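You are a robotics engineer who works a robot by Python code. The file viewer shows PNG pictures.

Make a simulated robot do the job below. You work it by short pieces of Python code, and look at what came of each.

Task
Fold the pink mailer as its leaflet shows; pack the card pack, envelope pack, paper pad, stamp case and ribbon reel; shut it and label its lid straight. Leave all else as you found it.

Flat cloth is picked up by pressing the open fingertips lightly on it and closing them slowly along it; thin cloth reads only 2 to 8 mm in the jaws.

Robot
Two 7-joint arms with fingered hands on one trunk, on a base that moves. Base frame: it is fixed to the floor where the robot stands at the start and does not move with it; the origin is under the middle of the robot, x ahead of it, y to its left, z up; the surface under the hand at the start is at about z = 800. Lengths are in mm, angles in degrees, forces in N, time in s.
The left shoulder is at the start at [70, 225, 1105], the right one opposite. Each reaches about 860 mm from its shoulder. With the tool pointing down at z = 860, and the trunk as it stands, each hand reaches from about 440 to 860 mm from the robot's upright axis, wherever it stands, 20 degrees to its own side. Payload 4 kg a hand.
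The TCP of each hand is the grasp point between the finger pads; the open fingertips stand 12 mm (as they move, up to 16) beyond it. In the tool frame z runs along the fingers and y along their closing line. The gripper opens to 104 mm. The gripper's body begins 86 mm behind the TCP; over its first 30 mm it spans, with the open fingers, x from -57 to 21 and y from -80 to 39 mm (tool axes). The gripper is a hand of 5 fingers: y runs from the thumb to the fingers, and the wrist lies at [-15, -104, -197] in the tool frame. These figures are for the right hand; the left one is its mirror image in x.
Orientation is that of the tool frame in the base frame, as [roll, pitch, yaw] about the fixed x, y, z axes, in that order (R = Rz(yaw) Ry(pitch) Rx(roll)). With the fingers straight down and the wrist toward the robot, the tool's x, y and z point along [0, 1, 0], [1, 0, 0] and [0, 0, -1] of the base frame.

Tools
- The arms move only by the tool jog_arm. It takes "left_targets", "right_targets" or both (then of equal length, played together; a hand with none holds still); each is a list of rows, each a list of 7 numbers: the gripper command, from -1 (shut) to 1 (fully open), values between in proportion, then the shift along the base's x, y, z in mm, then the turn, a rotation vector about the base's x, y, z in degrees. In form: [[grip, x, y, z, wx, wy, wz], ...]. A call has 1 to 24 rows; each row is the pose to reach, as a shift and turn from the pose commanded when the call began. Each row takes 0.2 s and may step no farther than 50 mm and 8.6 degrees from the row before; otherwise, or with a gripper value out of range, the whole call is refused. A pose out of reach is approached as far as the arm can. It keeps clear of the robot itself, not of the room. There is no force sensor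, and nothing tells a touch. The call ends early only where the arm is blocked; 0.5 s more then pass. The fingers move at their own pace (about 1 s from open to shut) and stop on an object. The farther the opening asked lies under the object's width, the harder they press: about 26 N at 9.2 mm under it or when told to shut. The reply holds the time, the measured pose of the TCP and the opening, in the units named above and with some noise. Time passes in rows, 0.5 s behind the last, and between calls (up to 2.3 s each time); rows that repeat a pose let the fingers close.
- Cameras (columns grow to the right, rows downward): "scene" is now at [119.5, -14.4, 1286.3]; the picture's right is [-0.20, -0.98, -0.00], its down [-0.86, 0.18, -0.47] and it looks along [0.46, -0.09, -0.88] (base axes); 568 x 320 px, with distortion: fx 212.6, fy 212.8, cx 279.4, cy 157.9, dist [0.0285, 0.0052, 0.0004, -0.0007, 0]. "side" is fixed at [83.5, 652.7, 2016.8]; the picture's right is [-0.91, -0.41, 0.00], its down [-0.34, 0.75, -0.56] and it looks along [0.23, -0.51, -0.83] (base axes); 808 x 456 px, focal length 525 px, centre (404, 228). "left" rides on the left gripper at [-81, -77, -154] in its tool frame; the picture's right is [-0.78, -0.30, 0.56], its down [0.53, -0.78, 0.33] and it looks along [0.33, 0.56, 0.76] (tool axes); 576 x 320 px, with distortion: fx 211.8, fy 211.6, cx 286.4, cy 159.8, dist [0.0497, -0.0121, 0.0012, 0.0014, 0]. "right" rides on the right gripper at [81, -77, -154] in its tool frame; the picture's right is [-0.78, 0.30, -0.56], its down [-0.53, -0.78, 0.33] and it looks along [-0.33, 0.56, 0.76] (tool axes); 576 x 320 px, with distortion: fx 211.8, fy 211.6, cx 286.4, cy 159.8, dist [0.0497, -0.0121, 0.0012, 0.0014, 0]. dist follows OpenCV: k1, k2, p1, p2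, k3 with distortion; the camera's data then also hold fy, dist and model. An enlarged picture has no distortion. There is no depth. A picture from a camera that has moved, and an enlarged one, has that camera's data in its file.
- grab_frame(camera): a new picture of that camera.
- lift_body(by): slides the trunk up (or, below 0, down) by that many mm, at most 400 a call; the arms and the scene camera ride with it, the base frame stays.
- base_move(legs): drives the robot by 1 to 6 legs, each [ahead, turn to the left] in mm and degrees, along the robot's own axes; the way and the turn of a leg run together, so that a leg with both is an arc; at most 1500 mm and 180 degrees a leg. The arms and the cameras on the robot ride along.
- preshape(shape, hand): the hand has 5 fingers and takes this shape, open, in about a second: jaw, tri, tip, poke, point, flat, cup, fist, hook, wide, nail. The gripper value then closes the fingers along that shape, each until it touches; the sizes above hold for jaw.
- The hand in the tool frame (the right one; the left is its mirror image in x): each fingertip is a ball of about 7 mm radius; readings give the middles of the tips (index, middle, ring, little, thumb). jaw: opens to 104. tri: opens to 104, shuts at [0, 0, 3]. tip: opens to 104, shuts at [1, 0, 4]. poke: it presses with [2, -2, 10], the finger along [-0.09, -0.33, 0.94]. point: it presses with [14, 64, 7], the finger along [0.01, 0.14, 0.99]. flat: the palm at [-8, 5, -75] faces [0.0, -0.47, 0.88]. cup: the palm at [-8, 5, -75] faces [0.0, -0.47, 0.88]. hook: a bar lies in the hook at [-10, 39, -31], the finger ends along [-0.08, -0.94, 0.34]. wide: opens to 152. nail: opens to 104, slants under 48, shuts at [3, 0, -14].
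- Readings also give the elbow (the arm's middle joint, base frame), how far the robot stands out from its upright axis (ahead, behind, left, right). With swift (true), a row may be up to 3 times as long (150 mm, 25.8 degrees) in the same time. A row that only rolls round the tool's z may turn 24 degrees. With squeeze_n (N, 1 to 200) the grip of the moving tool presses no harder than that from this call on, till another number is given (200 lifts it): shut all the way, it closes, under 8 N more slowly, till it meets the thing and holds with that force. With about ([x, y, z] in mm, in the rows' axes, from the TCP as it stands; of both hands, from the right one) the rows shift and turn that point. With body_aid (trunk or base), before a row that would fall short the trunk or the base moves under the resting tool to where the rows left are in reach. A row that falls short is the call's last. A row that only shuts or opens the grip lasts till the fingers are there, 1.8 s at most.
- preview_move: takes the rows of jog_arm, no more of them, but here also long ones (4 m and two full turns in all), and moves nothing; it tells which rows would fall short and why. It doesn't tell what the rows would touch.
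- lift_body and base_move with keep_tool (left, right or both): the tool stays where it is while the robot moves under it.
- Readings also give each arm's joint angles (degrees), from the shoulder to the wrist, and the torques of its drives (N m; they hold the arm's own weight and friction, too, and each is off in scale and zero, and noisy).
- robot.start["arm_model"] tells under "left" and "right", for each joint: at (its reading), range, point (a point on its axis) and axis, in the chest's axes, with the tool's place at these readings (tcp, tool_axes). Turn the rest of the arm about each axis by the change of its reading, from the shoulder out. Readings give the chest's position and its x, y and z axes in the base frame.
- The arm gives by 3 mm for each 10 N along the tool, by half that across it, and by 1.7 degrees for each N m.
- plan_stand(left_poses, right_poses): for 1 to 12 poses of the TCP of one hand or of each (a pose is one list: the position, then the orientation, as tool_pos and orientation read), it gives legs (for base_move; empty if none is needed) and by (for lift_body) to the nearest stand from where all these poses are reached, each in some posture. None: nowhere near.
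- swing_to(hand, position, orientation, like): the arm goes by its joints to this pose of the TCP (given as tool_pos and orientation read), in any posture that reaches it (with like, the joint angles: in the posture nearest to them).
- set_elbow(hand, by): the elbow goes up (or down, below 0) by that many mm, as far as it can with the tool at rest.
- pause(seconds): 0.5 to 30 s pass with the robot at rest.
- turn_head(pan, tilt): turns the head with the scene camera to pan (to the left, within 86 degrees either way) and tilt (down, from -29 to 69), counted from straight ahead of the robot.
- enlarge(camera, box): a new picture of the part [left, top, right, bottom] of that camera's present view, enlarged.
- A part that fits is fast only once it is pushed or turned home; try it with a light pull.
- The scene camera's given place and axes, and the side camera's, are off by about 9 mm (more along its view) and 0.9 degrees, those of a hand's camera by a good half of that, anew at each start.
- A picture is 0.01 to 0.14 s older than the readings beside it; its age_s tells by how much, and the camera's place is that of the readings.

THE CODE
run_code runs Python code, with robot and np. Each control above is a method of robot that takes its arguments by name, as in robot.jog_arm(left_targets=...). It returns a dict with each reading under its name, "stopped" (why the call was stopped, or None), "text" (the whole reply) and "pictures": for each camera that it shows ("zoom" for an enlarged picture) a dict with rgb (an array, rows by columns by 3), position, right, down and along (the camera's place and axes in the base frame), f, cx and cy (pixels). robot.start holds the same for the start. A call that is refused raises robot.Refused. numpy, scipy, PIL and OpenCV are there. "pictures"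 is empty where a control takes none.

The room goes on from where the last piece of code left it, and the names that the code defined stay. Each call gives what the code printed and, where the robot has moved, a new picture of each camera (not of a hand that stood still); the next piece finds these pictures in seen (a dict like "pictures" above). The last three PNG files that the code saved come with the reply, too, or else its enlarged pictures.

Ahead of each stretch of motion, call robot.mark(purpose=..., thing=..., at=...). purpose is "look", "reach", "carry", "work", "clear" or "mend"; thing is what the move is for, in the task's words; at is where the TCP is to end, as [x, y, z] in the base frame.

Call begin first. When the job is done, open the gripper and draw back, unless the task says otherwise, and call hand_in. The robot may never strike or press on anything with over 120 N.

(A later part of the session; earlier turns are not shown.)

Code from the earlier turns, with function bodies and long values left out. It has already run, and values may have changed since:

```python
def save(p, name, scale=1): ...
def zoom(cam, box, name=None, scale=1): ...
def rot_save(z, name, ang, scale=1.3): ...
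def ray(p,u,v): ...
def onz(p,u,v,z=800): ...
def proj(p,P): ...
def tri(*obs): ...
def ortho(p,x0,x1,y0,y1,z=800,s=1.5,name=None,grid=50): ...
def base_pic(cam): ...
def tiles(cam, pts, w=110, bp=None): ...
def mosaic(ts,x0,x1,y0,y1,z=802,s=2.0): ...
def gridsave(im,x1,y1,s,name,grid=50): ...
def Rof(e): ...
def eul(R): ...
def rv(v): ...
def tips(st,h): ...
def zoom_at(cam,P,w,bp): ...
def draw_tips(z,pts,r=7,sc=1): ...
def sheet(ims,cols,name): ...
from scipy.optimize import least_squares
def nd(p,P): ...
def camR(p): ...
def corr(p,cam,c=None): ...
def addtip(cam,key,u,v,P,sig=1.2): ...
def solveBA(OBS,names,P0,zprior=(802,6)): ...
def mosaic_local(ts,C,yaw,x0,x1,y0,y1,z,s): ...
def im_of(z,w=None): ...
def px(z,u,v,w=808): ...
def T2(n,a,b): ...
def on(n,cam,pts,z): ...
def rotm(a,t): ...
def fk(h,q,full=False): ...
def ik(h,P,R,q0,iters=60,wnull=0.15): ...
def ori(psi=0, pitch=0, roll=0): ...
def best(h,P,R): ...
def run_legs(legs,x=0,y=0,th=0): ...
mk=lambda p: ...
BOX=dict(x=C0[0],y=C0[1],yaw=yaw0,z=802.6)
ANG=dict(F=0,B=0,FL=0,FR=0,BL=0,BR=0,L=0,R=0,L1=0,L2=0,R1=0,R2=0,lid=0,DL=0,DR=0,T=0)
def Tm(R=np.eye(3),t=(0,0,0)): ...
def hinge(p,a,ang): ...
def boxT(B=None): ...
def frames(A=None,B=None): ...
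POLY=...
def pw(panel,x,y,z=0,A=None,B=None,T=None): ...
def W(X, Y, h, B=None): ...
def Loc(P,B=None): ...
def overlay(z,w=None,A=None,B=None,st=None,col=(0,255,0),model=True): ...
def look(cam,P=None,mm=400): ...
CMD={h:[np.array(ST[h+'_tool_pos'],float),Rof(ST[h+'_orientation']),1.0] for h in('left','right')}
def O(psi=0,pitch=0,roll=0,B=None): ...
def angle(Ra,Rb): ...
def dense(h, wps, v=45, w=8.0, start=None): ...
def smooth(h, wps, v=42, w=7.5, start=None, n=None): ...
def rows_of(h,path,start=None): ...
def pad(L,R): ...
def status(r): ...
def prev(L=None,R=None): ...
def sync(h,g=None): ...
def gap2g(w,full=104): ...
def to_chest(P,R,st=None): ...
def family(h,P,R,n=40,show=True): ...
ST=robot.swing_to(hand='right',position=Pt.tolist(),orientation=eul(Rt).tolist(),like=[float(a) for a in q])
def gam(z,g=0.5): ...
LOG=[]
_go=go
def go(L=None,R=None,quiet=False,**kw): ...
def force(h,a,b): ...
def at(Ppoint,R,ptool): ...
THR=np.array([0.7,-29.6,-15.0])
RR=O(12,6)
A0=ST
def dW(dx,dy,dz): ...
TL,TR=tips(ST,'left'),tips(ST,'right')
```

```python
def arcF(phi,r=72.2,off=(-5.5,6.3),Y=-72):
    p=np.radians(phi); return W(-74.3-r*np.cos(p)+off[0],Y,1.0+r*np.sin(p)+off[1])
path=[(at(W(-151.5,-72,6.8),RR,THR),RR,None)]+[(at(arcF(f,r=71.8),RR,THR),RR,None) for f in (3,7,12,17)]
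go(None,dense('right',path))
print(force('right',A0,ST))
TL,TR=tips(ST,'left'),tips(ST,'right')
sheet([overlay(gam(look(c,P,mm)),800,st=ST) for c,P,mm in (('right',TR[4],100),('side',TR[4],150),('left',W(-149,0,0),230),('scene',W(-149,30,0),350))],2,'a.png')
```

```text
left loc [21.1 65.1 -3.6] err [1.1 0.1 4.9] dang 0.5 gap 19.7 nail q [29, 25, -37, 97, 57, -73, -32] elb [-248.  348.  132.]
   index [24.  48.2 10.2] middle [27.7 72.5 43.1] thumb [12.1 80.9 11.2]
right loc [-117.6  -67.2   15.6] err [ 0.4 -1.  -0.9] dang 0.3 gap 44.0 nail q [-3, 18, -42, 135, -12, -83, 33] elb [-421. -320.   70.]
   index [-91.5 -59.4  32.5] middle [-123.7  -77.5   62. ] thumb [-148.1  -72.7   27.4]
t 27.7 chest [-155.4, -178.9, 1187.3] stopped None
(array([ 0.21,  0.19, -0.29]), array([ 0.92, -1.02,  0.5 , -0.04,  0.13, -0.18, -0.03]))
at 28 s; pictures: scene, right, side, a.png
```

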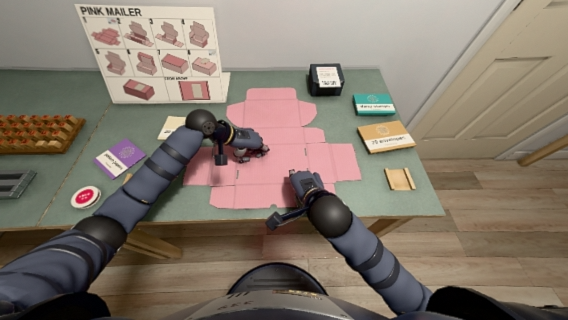

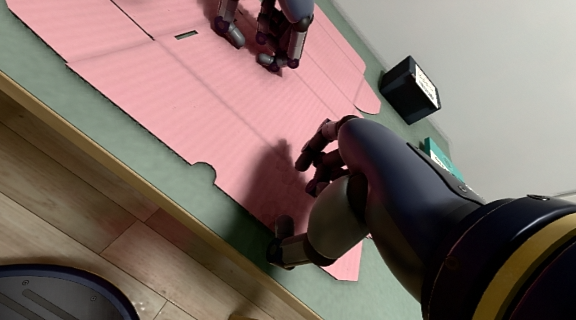

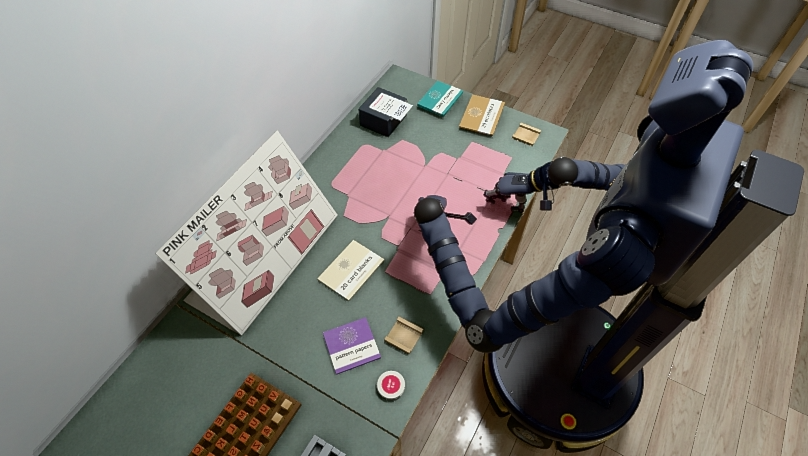

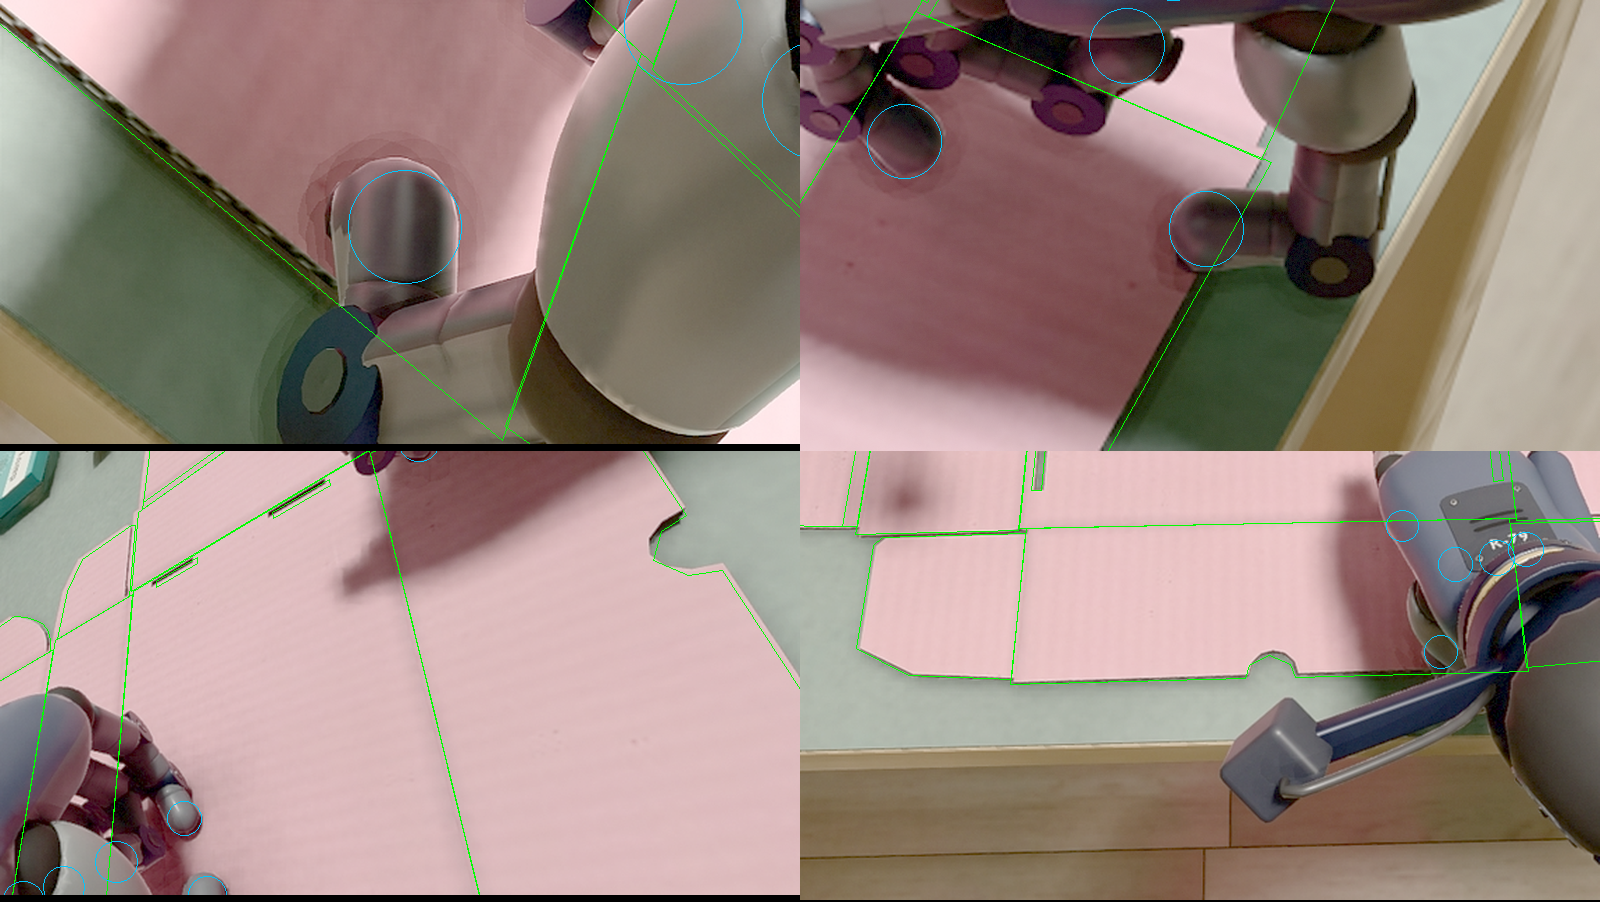

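```python
sheet([overlay(gam(look(c,P,mm)),800,st=ST,model=False) for c,P,mm in (('right',TL[0],60),('right',TL[4],60),('side',TR[4],60),('right',W(-149,-10,0),50))],2,'a.png')
def align(cam,P,mm): return look(cam,P,mm)
zS=look('scene',W(30,0,0),760); overlay(zS,1500).save('b.png')
```

```text
at 28 s; pictures: a.png, b.png
```

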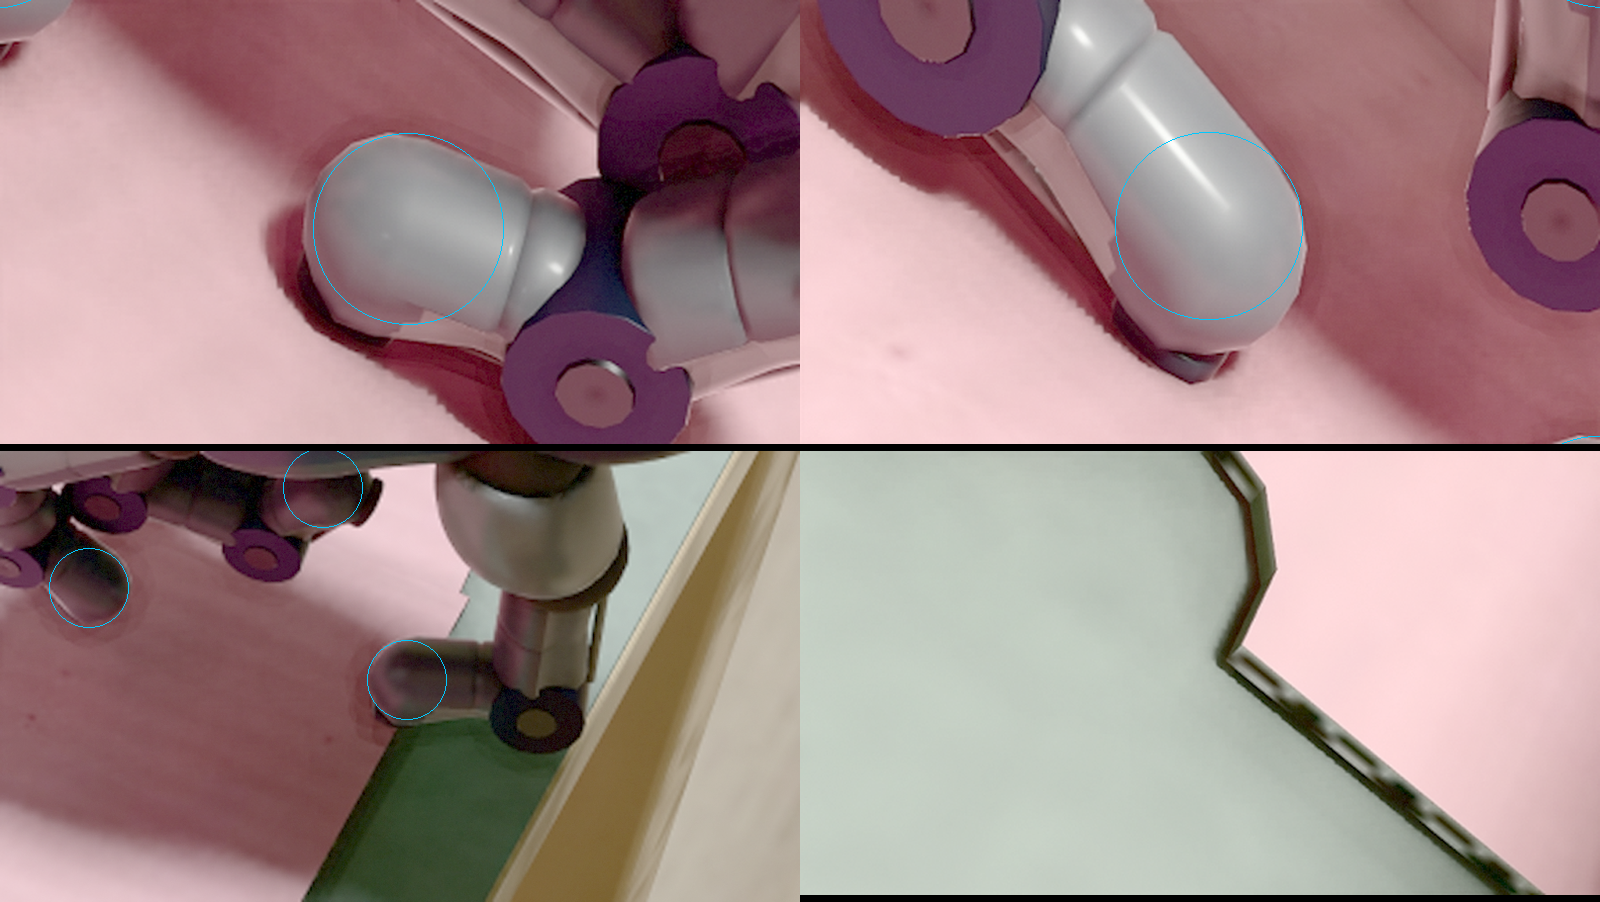

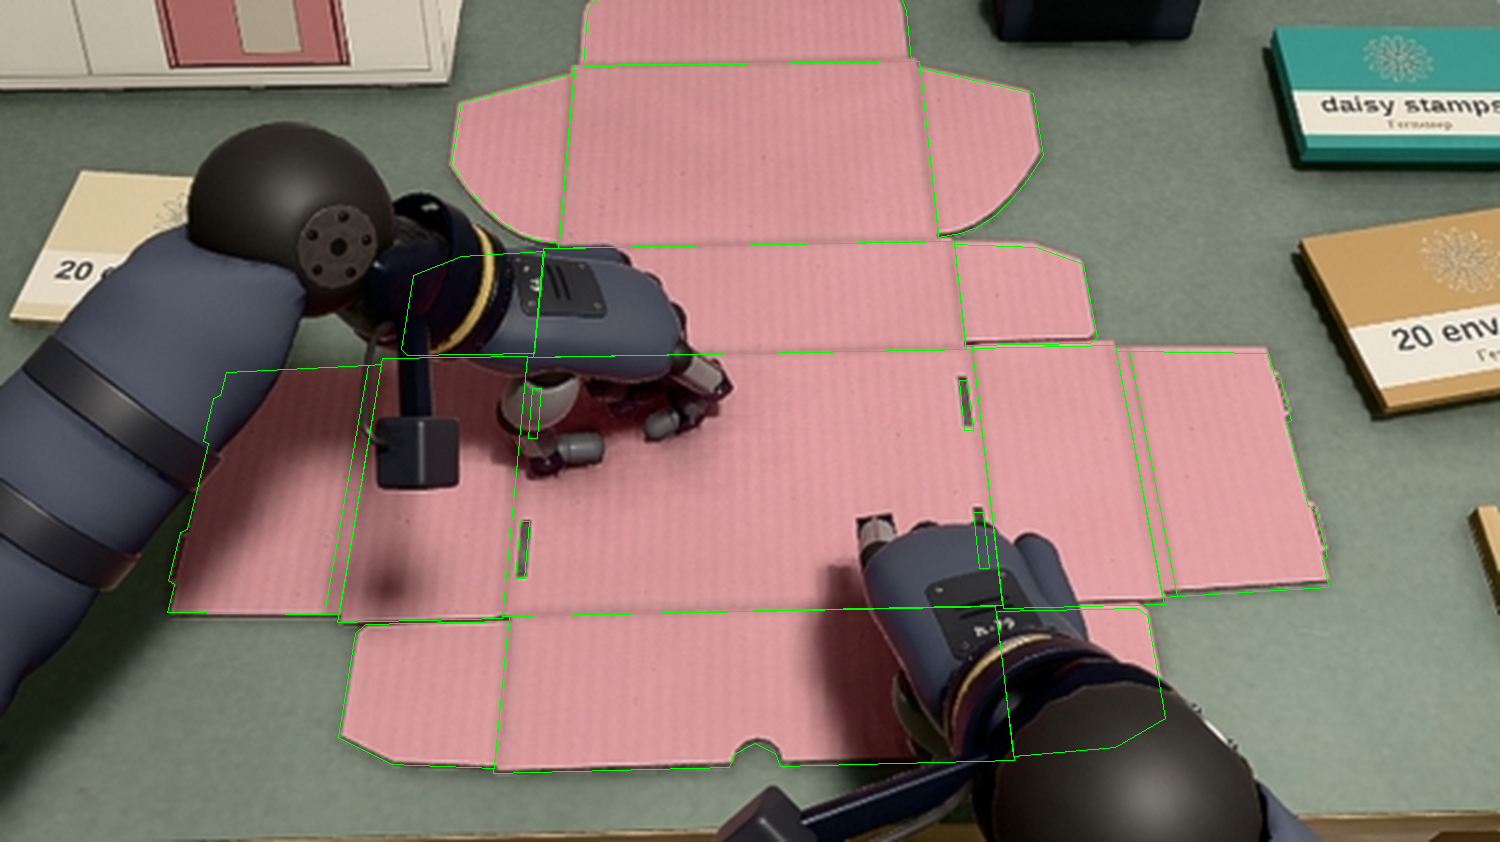

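```python
from scipy.ndimage import map_coordinates, gaussian_filter
def getp(k): return BOX.get(k,0) if k in('x','y','yaw','z','rx','ry') else ANG[k]
def unpack(keys,x):
    A=dict(ANG); B=dict(BOX)
    for k,v in zip(keys,x):
        if k in('x','y','yaw','z','rx','ry'): B[k]=v
        else: A[k]=v
    return A,B
def commit(keys,x):
    A,B=unpack(keys,x); ANG.update(A); BOX.update(B); print({k:round(float(v),1) for k,v in zip(keys,x)})
def autofit(zs,keys,panels=None,rad=(6,3,2),do=True):
    # pink against not-pink outline only
    pts=[]
    for k,pl in POLY.items():
        if panels and k not in panels: continue
        for a,b in zip(pl,pl[1:]+pl[:1]):
            a,b=np.array(a,float),np.array(b,float); L=np.linalg.norm(b-a)
            if L<12: continue
            for t in np.arange(4,L-3,6)/L: pts.append((k,a+(b-a)*t,(b-a)/L))
    x=np.array([getp(k) for k in keys],float); x0=x.copy()
    reds=[]
    for z in zs:
        f=z['rgb'].astype(float); reds.append(gaussian_filter((f[...,0]-f[...,1])/(f.sum(-1)/3+25),0.7))
    def P3(x,d=0):
        T=frames(*unpack(keys,x)); return np.array([(T[k]@np.r_[p+d*t,-0.5,1])[:3] for k,p,t in pts])
    for rr in rad:
        P=P3(x); Q=P3(x,1); ob=[]
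        for z,red in zip(zs,reds):
            uv=proj(z,P); tv=proj(z,Q)-uv; n=np.c_[-tv[:,1],tv[:,0]]/np.linalg.norm(tv,axis=1)[:,None]
            ppm=z['f']/((P-z['position'])@z['along']); s=np.linspace(-1,1,41)
            S=uv[:,None,:]+n[:,None,:]*(s[None,:,None]*rr*ppm[:,None,None])
            v=map_coordinates(red,[S[...,1],S[...,0]],order=1,cval=np.nan); g=np.abs(np.gradient(v,axis=1)); 
            ok=~np.isnan(v).any(1)&(ppm>0); g=np.nan_to_num(g); j=g.argmax(1)
            ok&=(np.nanmax(np.nan_to_num(v),1)>0.2)&(np.nanmin(np.nan_to_num(v),1)<0.05)&(j>1)&(j<39)
            ob.append((z,ok,S[np.arange(len(j)),j],n,ppm))
        def res(x):
            P=P3(x); return np.concatenate([(((proj(z,P)-m)*n).sum(1)/ppm)[ok] for z,ok,m,n,ppm in ob]+[(x-x0)/30])
        r=least_squares(res,x,loss='soft_l1',f_scale=0.5); x=r.x
    print('n',[int(o[1].sum()) for o in ob],'med',np.median(np.abs(r.fun)).round(2))
    if do: commit(keys,x)
    return x
def fitpts(picks,keys,do=True):
    # picks: (pic, u, v, width, panel, x, y)
    x0=np.array([getp(k) for k in keys],float)
    def res(x):
        T=frames(*unpack(keys,x)); out=[]
        for z,u,v,w,k,a,b in picks:
            P=pw(k,a,b,-0.5,T=T); _,uu,vv=px(z,u,v,w); out+=list((proj(z,P)-[uu,vv])*((P-z['position'])@z['along'])/z['f'])
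        return np.r_[out,(x-x0)/100]
    r=least_squares(res,x0); print('res',r.fun[:-len(keys)].round(1))
    if do: commit(keys,r.x)
    return r.x
autofit([zS,look('side',W(30,0,0),800)],['x','y','yaw'])
RL=O(-82); RR=O(8,6)
robot.mark(purpose='mend',thing='pink mailer front wall',at=at(W(-158,-62,7),RR,THR).tolist())
pL=dense('left',[(CMD['left'][0]+[0,0,24],None,0.0,2),(W(25,15,24),RL,1.0,3),(W(25,5,14),RL,1.0,2),(W(25,5,4.5),RL,1.0,2)])
pR=dense('right',[(at(W(-159,-64,18),RR,THR),RR,None,3),(at(W(-158,-62,6),RR,THR),RR,None,3)])
r=prev(pL,pR)
if not any('short' in k for k in r):
    go(pL,pR); print(ST['left_fingertips'], force('left',A0,ST),force('right',A0,ST))
```

```text
n [147, 239] med 0.95
{'x': 327.0, 'y': -225.7, 'yaw': -4.7}
every row is in reach
left fingertips at the last pose, as now bent (base frame): [[350.0, -240.0, 819.0], [361.0, -218.0, 852.0], [377.0, -214.0, 860.0], [389.0, -213.0, 867.0], [349.0, -205.0, 820.0]]
right fingertips at the last pose, as now bent (base frame): [[223.0, -271.0, 812.0], [187.0, -283.0, 841.0], [184.0, -299.0, 849.0], [183.0, -310.0, 856.0], [164.0, -274.0, 806.0]]
left loc [25.2  4.5  9.6] err [ 0.2 -0.5  5.1] dang 0.3 gap 96.6 nail q [36, 17, -42, 89, 60, -76, -39] elb [-203.  307.  140.]
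   index [ 33.  -52.7   7.6] middle [33.1 10.1 56.3] thumb [16.6 63.8  8.3]
right loc [-127.   -58.7   -4.7] err [ 0.2 -0.3  1.1] dang 0.3 gap 43.4 nail q [-6, 17, -44, 132, -18, -81, 36] elb [-442. -305.   69.]
   index [-100.5  -52.7   12.2] middle [-133.8  -68.8   41.7] thumb [-157.9  -62.2    7.1]
t 30.0 chest [-155.1, -181.2, 1188.3] stopped None
[[-0.4, 57.7, 2.1], [8.8, -4.4, -46.7], [25.7, -6.8, -55.1], [37.4, -7.8, -62.1], [-0.1, -59.9, 1.2]] (array([0.13, 0.75, 7.09]), array([-1.49, -0.76, -2.31, -2.48, -0.49, -0.67, -0.17])) (array([ 0.35, -1.19,  4.82]), array([-1.  , -0.4 , -0.84, -1.91,  0.54, -0.49, -0.02]))
at 30 s; pictures: scene, right, left, side, 177_zoom.png
```

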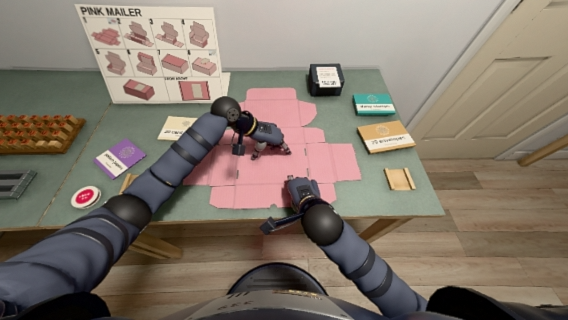

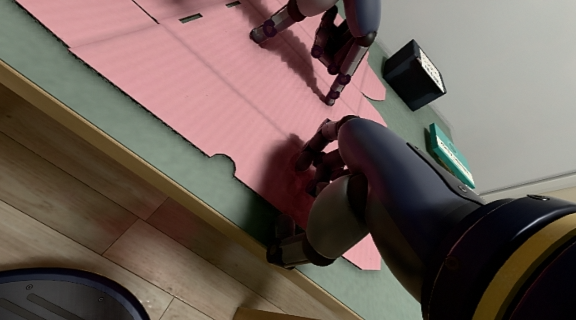

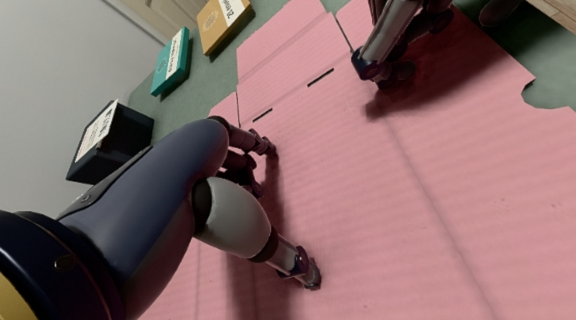

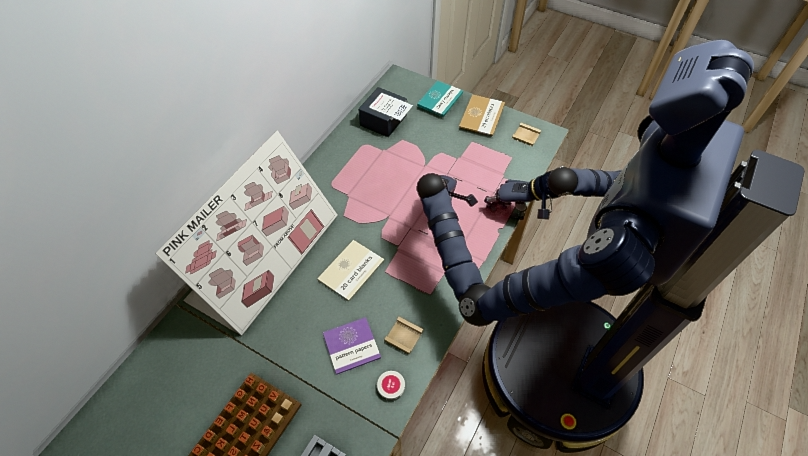

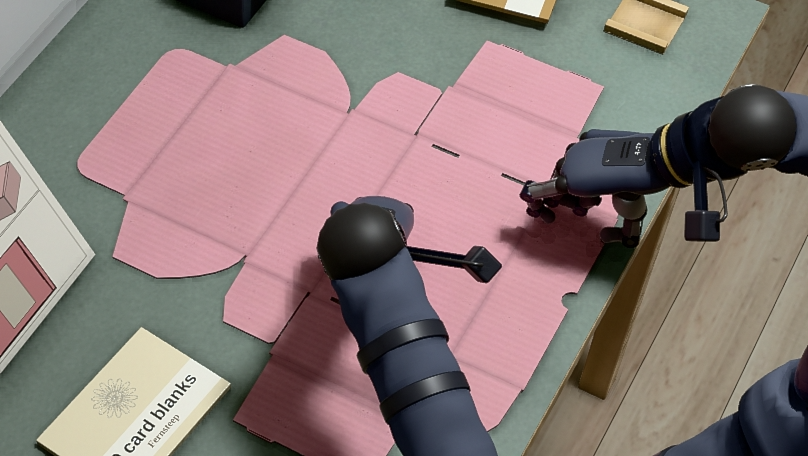

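```python
A3=ST
robot.mark(purpose='work',thing='pink mailer front wall',at=at(arcF(10,69,Y=-62),RR,THR).tolist())
go(dense('left',[(CMD['left'][0]+[0,0,-2],None,None)]),dense('right',[(at(W(-149,-62,5.5),RR,THR),RR,None,3)]))
print(force('left',A3,ST),force('right',A3,ST),ST['right_fingertips'][4])
TR=tips(ST,'right'); i1=overlay(gam(look('right',TR[4],100)),800,st=ST); i2=overlay(gam(look('side',TR[4],150)),800,st=ST)
go(None,dense('right',[(at(arcF(f,r=69.2,Y=-62),RR,THR),RR,None) for f in (1,3,5,8,11)]))
print(force('right',A3,ST),ST['right_fingertips'][4])
TR=tips(ST,'right')
sheet([i1,i2]+[overlay(gam(look(c,P,mm)),800,st=ST) for c,P,mm in (('right',TR[4],100),('side',TR[4],150))],2,'a.png')
```

```text
left loc [24.7  4.4  9.6] err [-0.3 -0.6  7.1] dang 0.4 gap 102.7 nail q [36, 17, -42, 89, 60, -76, -39] elb [-203.  307.  140.]
   index [ 32.7 -52.7   6.2] middle [32.4 10.1 56.4] thumb [16.1 63.7  8.3]
right loc [-121.8  -58.6   -3.1] err [-3.6 -0.2  3.2] dang 0.4 gap 45.6 nail q [-5, 17, -44, 131, -17, -81, 36] elb [-437. -304.   66.]
   index [-95.2 -52.5  13.6] middle [-128.4  -68.5   43.4] thumb [-154.6  -62.     7.2]
t 31.1 chest [-157.0, -179.7, 1188.0] stopped None
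(array([0.47, 0.36, 1.83]), array([-0.96,  0.05, -0.6 , -0.5 ,  0.  , -0.16,  0.05])) (array([-6.5 , -0.  , -0.16]), array([ 1.78, -0.42,  1.8 ,  0.18, -0.99,  0.88,  0.07])) [1.3, -31.7, -13.6]
left loc [27.2  4.3  9.3] err [ 2.2 -0.7  6.8] dang 0.4 gap 95.4 nail q [37, 17, -42, 89, 59, -76, -39] elb [-202.  311.  137.]
   index [ 35.9 -52.9   6.7] middle [35.1  9.7 56.1] thumb [19.6 61.7  8.7]
right loc [-119.6  -58.4    6.9] err [-2.7  0.  -1.8] dang 0.5 gap 43.7 nail q [-4, 16, -43, 132, -16, -83, 35] elb [-431. -300.   62.]
   index [-93.  -52.3  23.7] middle [-126.3  -68.2   53.4] thumb [-149.6  -61.8   18.6]
t 33.8 chest [-156.2, -180.9, 1187.3] stopped None
(array([-4.77, -1.45, -6.72]), array([ 4.29, -2.58,  1.5 ,  2.67, -0.76,  1.44,  0.11])) [0.9, -28.8, -14.7]
at 35 s; pictures: scene, right, left, side, a.png
```

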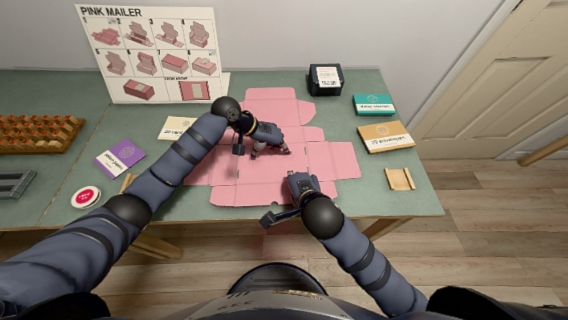

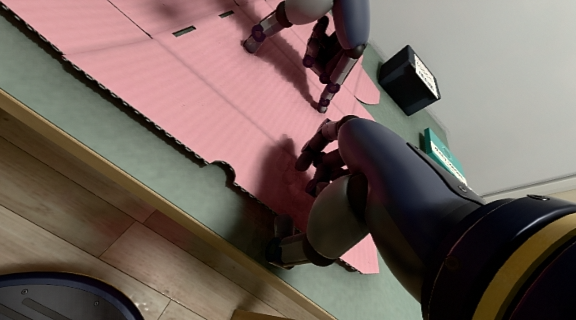

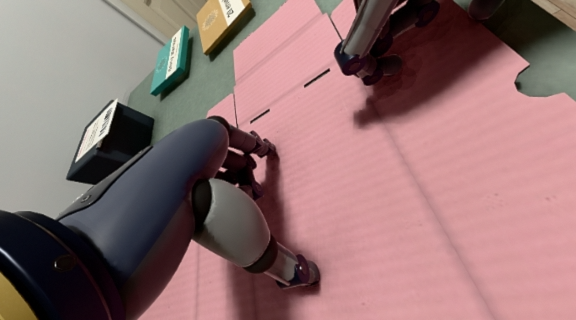

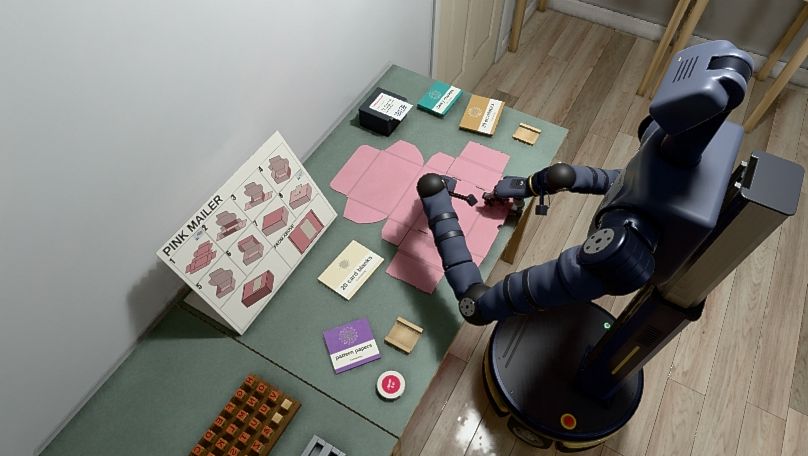

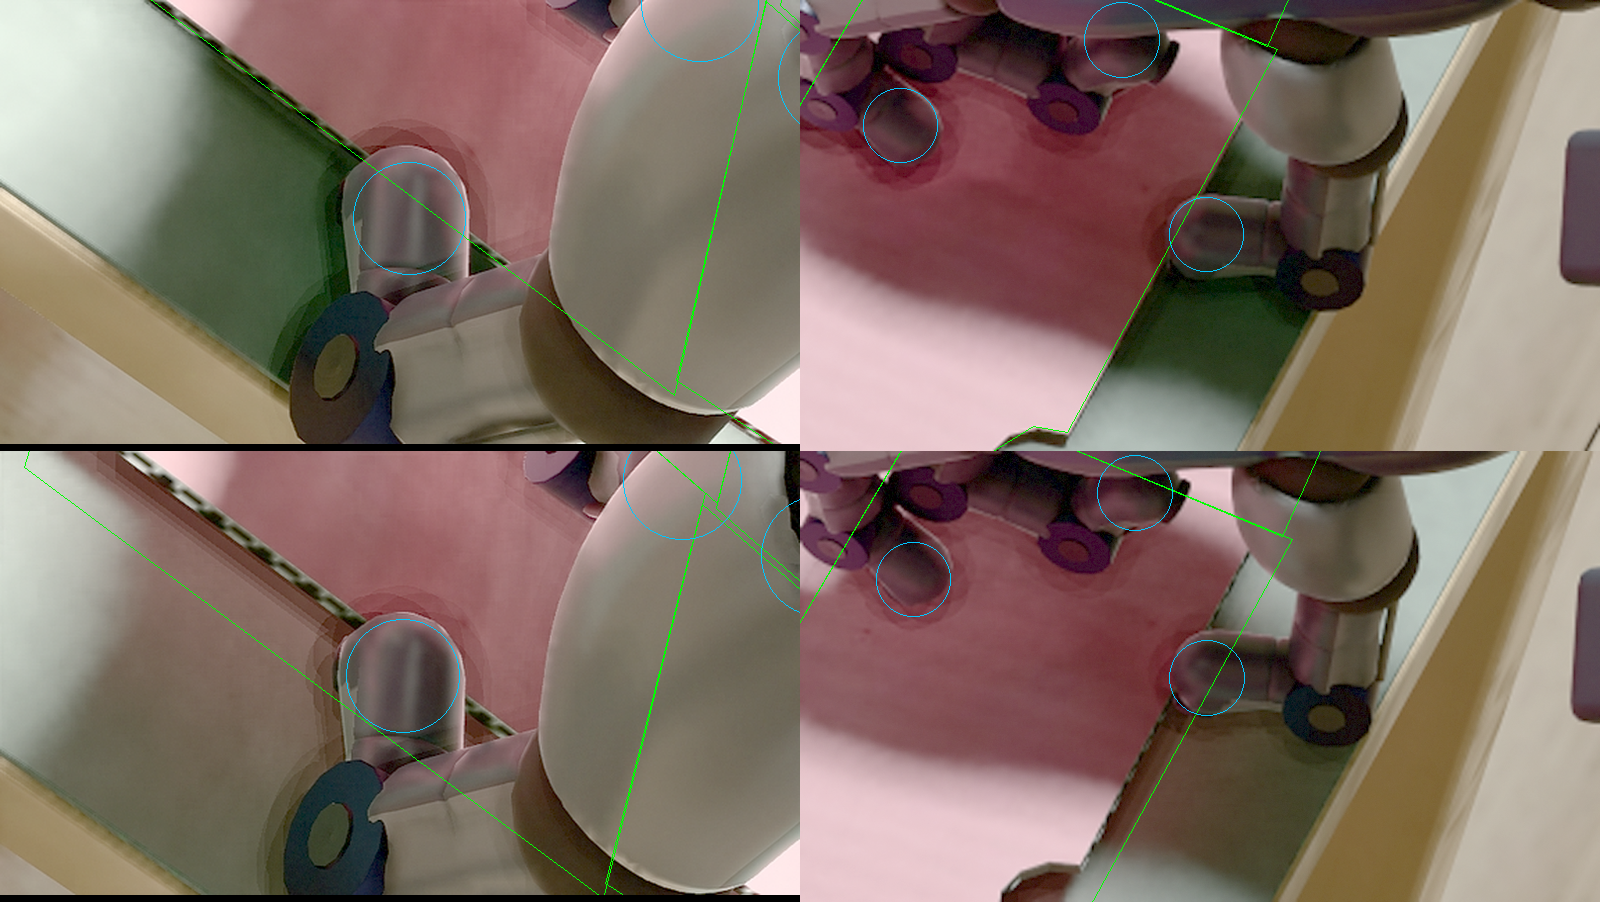

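```python
B_old=dict(BOX)
ANG['F']=9; BOX['x']+=3
zs=[look('scene',W(0,0,0),700),look('side',W(0,0,0),700)]
autofit(zs,['x','y','yaw','F'])
print(Loc(tips(ST,'right')[4]), Loc(CMD['right'][0]+CMD['right'][1]@THR))
sheet([overlay(z,1000,st=ST) for z in zs],1,'a.png')
```

```text
n [113, 218] med 0.45
{'x': 330.7, 'y': -227.1, 'yaw': -4.0, 'F': 4.9}
[-154.21  -58.62   18.56] [-152.34  -58.85   20.5 ]
at 38 s; pictures: a.png
```

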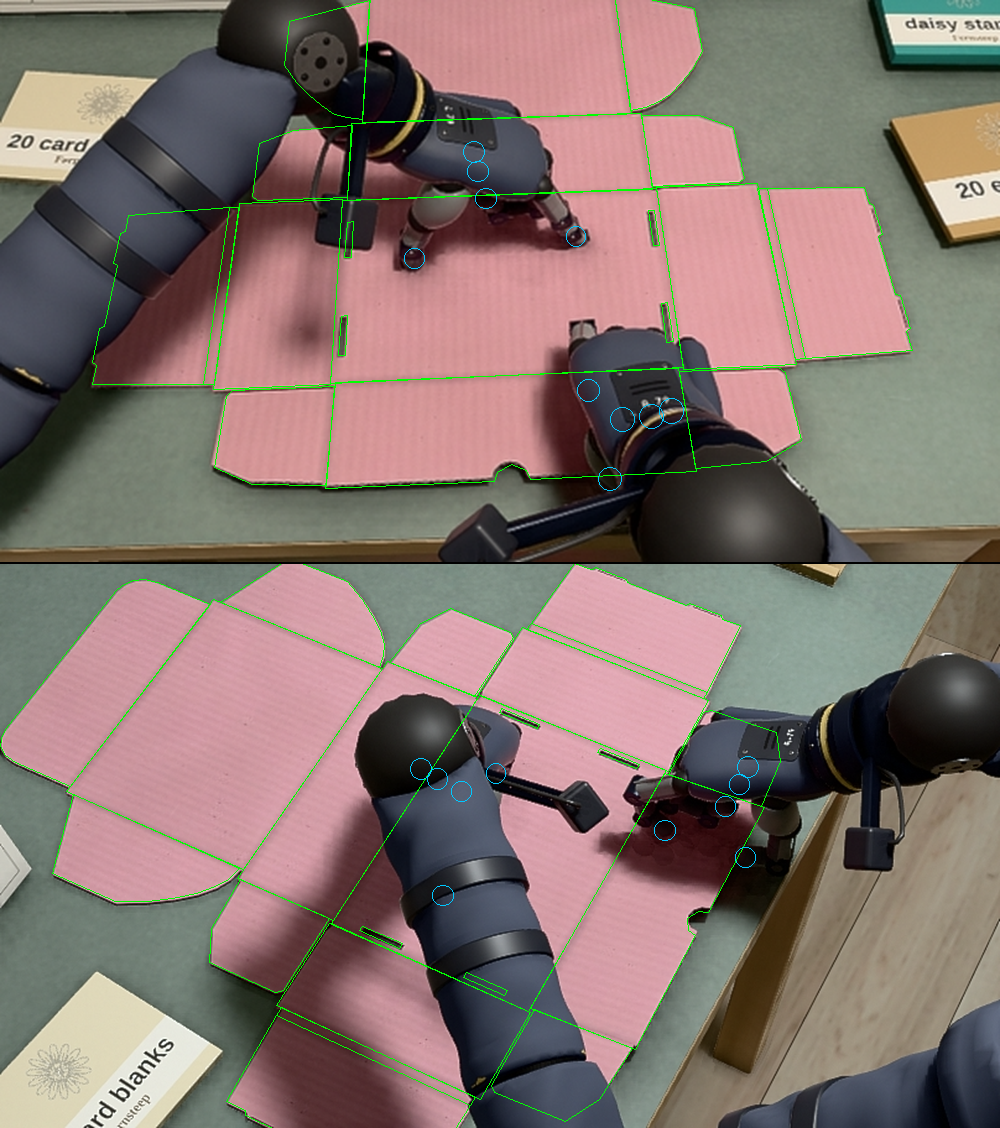

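```python
robot.mark(purpose='work',thing='pink mailer front wall',at=at(arcF(70,73,Y=-59),RR,THR).tolist())
go(None,dense('right',[(at(arcF(f,r=73,Y=-59),RR,THR),RR,None) for f in (15,21,28,36,44,52,61,70)]))
print(force('right',A3,ST),ST['right_fingertips'][4])
ANG['F']=68
zs=[look('scene',W(-50,0,30),520),look('side',W(-50,0,30),520)]
sheet([overlay(z,1000,st=ST) for z in zs],1,'a.png')
```

```text
left loc [22.1  5.7  9.3] err [ 0.9 -0.2  6.8] dang 0.7 gap 94.5 nail q [37, 17, -43, 89, 59, -76, -38] elb [-205.  312.  141.]
   index [ 29.  -53.9   7.6] middle [30.  10.7 56.1] thumb [15.3 63.2  9. ]
right loc [-75.3 -55.1  63.7] err [-1.4  0.7 -0.4] dang 0.4 gap 43.7 nail q [9, 13, -41, 132, -8, -94, 33] elb [-360. -280.   70.]
   index [-48.6 -49.4  80.5] middle [-82.2 -64.9 110.1] thumb [-105.7  -58.2   75.1]
t 39.7 chest [-156.3, -180.8, 1187.6] stopped None
(array([-6.57, -0.5 , -3.12]), array([ 5.91, -1.76,  2.26,  0.15, -0.68,  1.  ,  0.04])) [0.9, -29.2, -14.5]
at 41 s; pictures: scene, right, side, a.png
```

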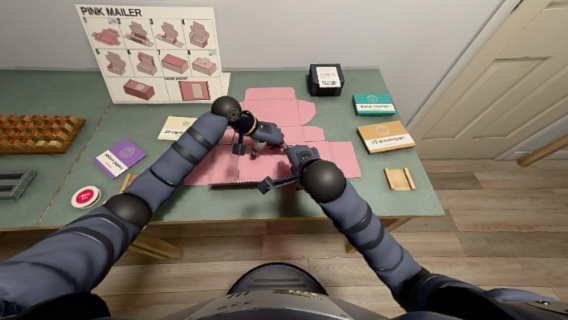

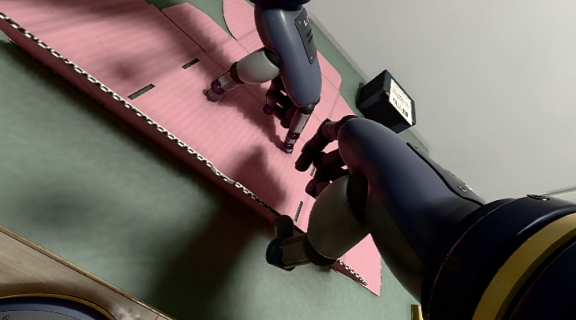

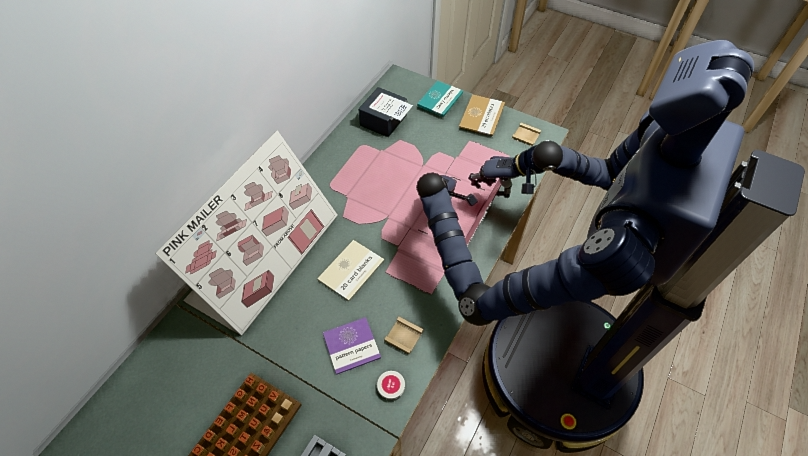

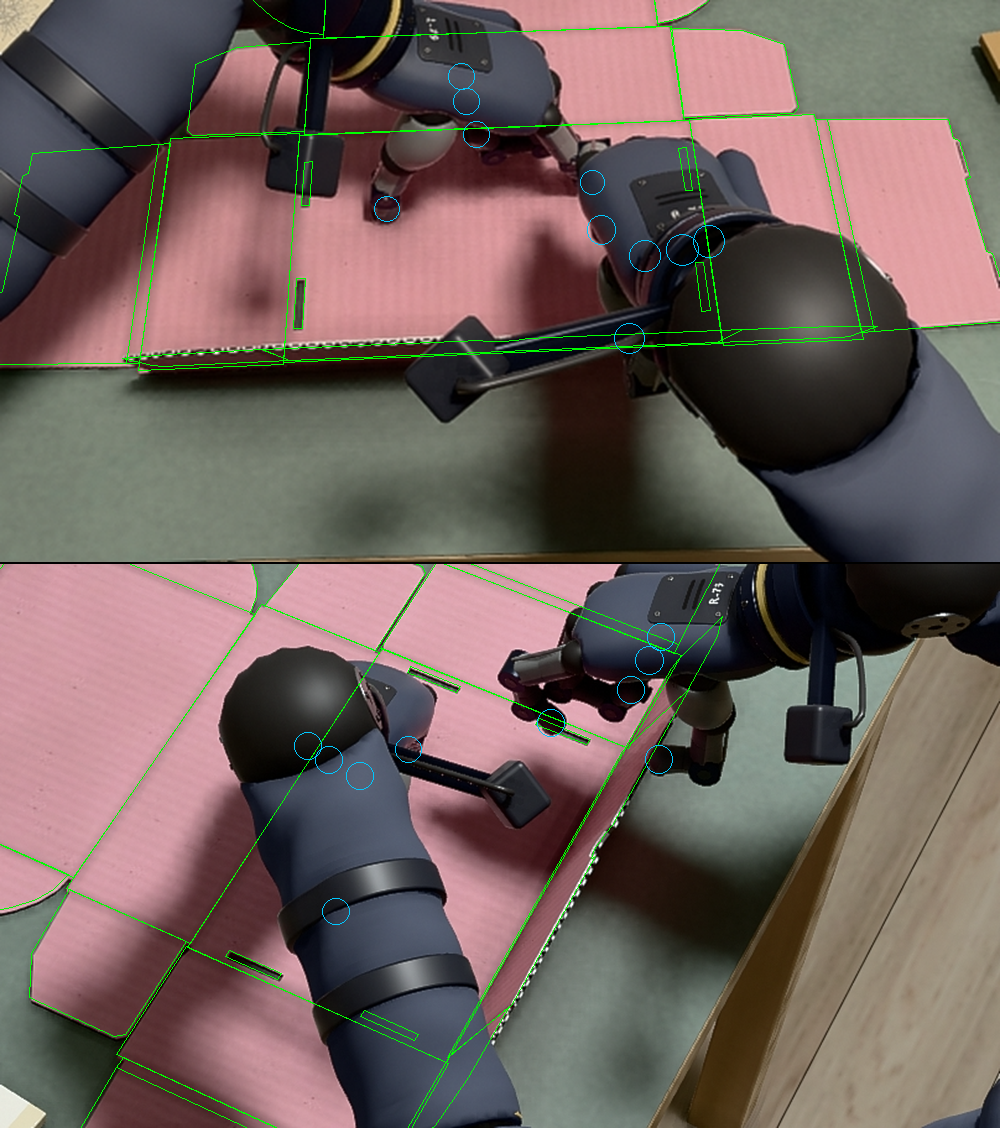

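```python
go(None,dense('right',[(at(arcF(f,r=r_,Y=-62),RR,THR),RR,None) for f,r_ in ((62,74),(52,75),(40,77),(28,80))]))
print(force('right',A3,ST),ST['right_fingertips'][4])
ANG['F']=45
zs=[look('scene',W(-50,0,30),520),look('side',W(-50,0,30),520)]
sheet([overlay(z,1000,st=ST) for z in zs],1,'a.png')
```

```text
left loc [22.4  5.8  9.2] err [ 1.1 -0.   6.7] dang 0.6 gap 94.1 nail q [37, 17, -43, 89, 59, -76, -39] elb [-206.  310.  140.]
   index [ 29.1 -53.8   7.5] middle [30.3 10.8 56. ] thumb [14.2 64.   8.3]
right loc [-120.2  -58.4   33.7] err [-0.6  0.4  0.7] dang 0.4 gap 43.0 nail q [0, 17, -45, 136, -14, -89, 36] elb [-413. -299.   68.]
   index [-93.5 -52.7  50.5] middle [-127.   -68.3   80.1] thumb [-151.2  -61.4   44.4]
t 44.7 chest [-155.9, -180.6, 1187.5] stopped None
(array([-1.76,  0.8 , -3.77]), array([ 2.89, -1.17,  1.48,  1.12, -0.45,  0.36, -0.04])) [1.1, -29.8, -13.9]
at 46 s; pictures: scene, right, side, a.png
```

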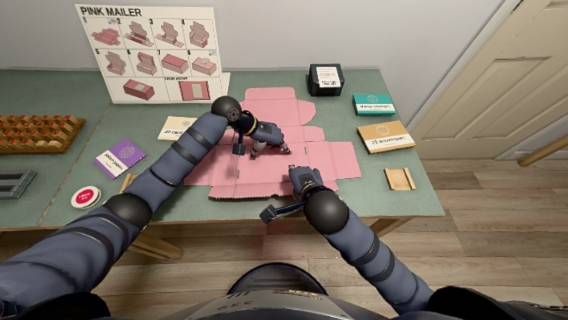

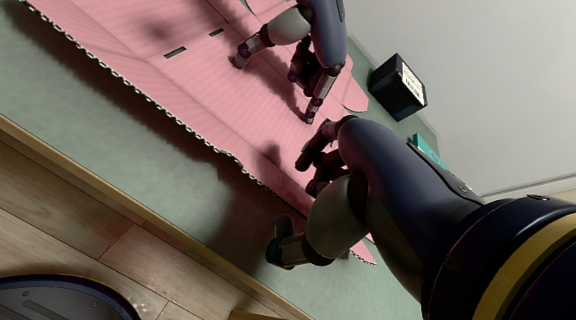

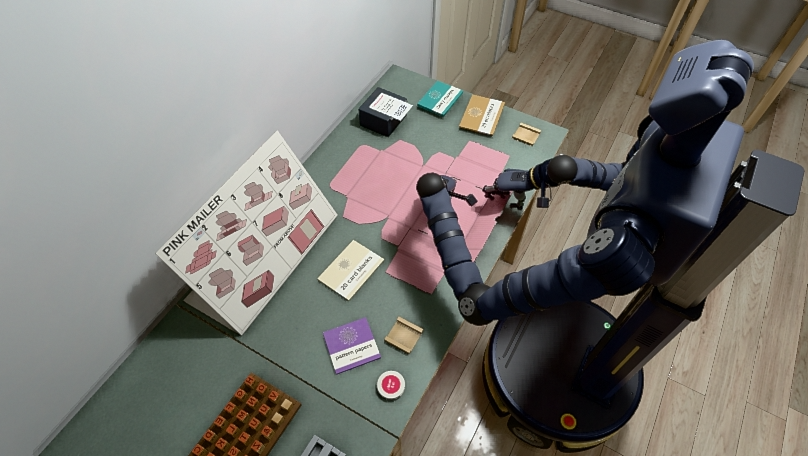

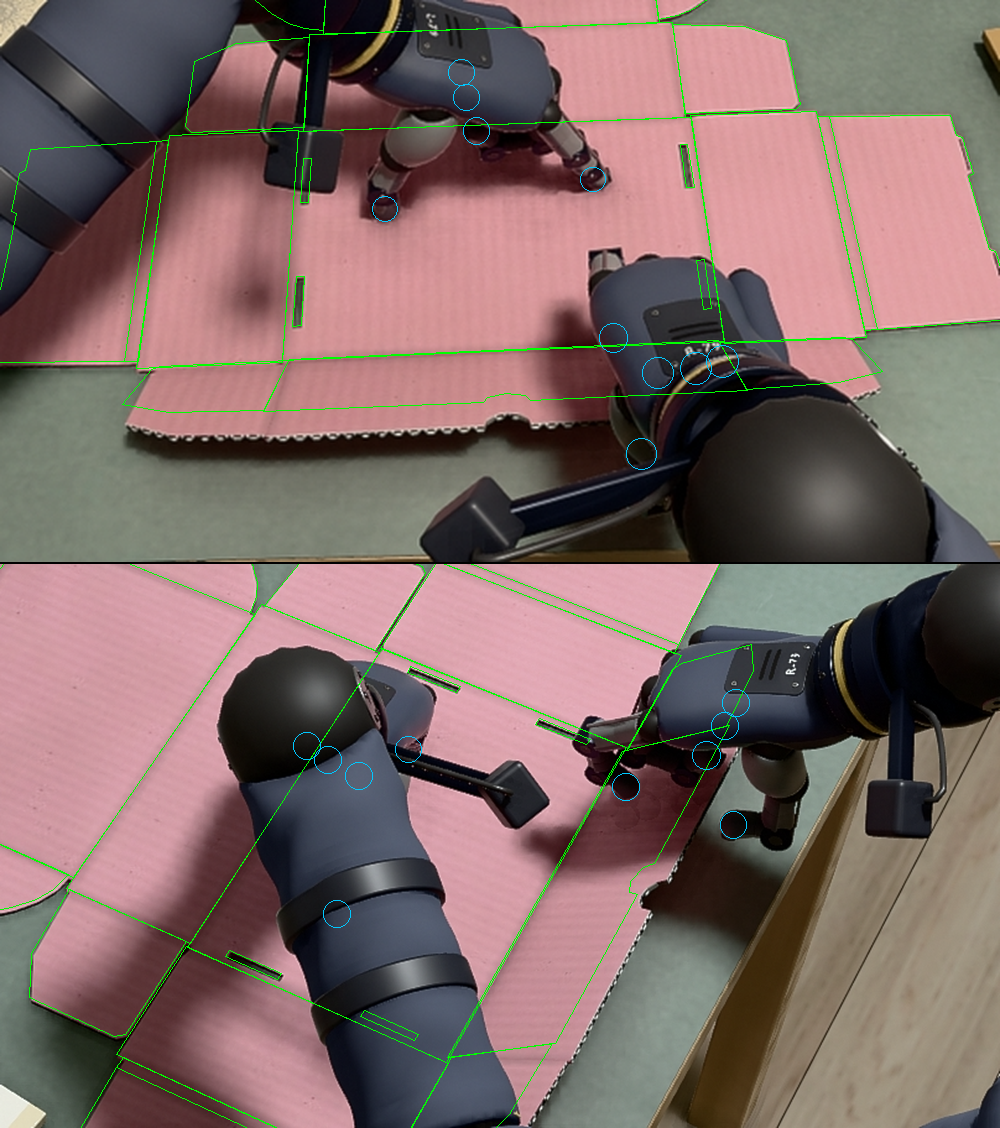

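```python
fitpts([(zs[0],127,428,1000,'FL',-131.2,182.8),(zs[0],166,438,1000,'FL',-144,158.2),(zs[0],486,427,1000,'F',-149,11),(zs[0],528,425,1000,'F',-149,-11),(zs[1],651,915-563,1000,'F',-149,11),(zs[1],668,884-563,1000,'F',-149,-11)],['F'])
zs=[look('scene',W(-50,0,30),520),look('side',W(-50,0,30),520),look('right',W(-100,30,30),300)]
autofit(zs[:2],['x','y','yaw','F'],rad=(3,2))
sheet([overlay(z,1000,st=ST) for z in (zs[0],zs[2])],1,'a.png')
```

```text
res [-0.5 -1.2  2.6 -0.  -0.6  1.3  1.6  1.3 -0.  -1.2 -0.2 -1.1]
{'F': 34.4}
n [96, 90] med 0.71
{'x': 330.7, 'y': -226.6, 'yaw': -3.8, 'F': 35.8}
at 49 s; pictures: a.png
```

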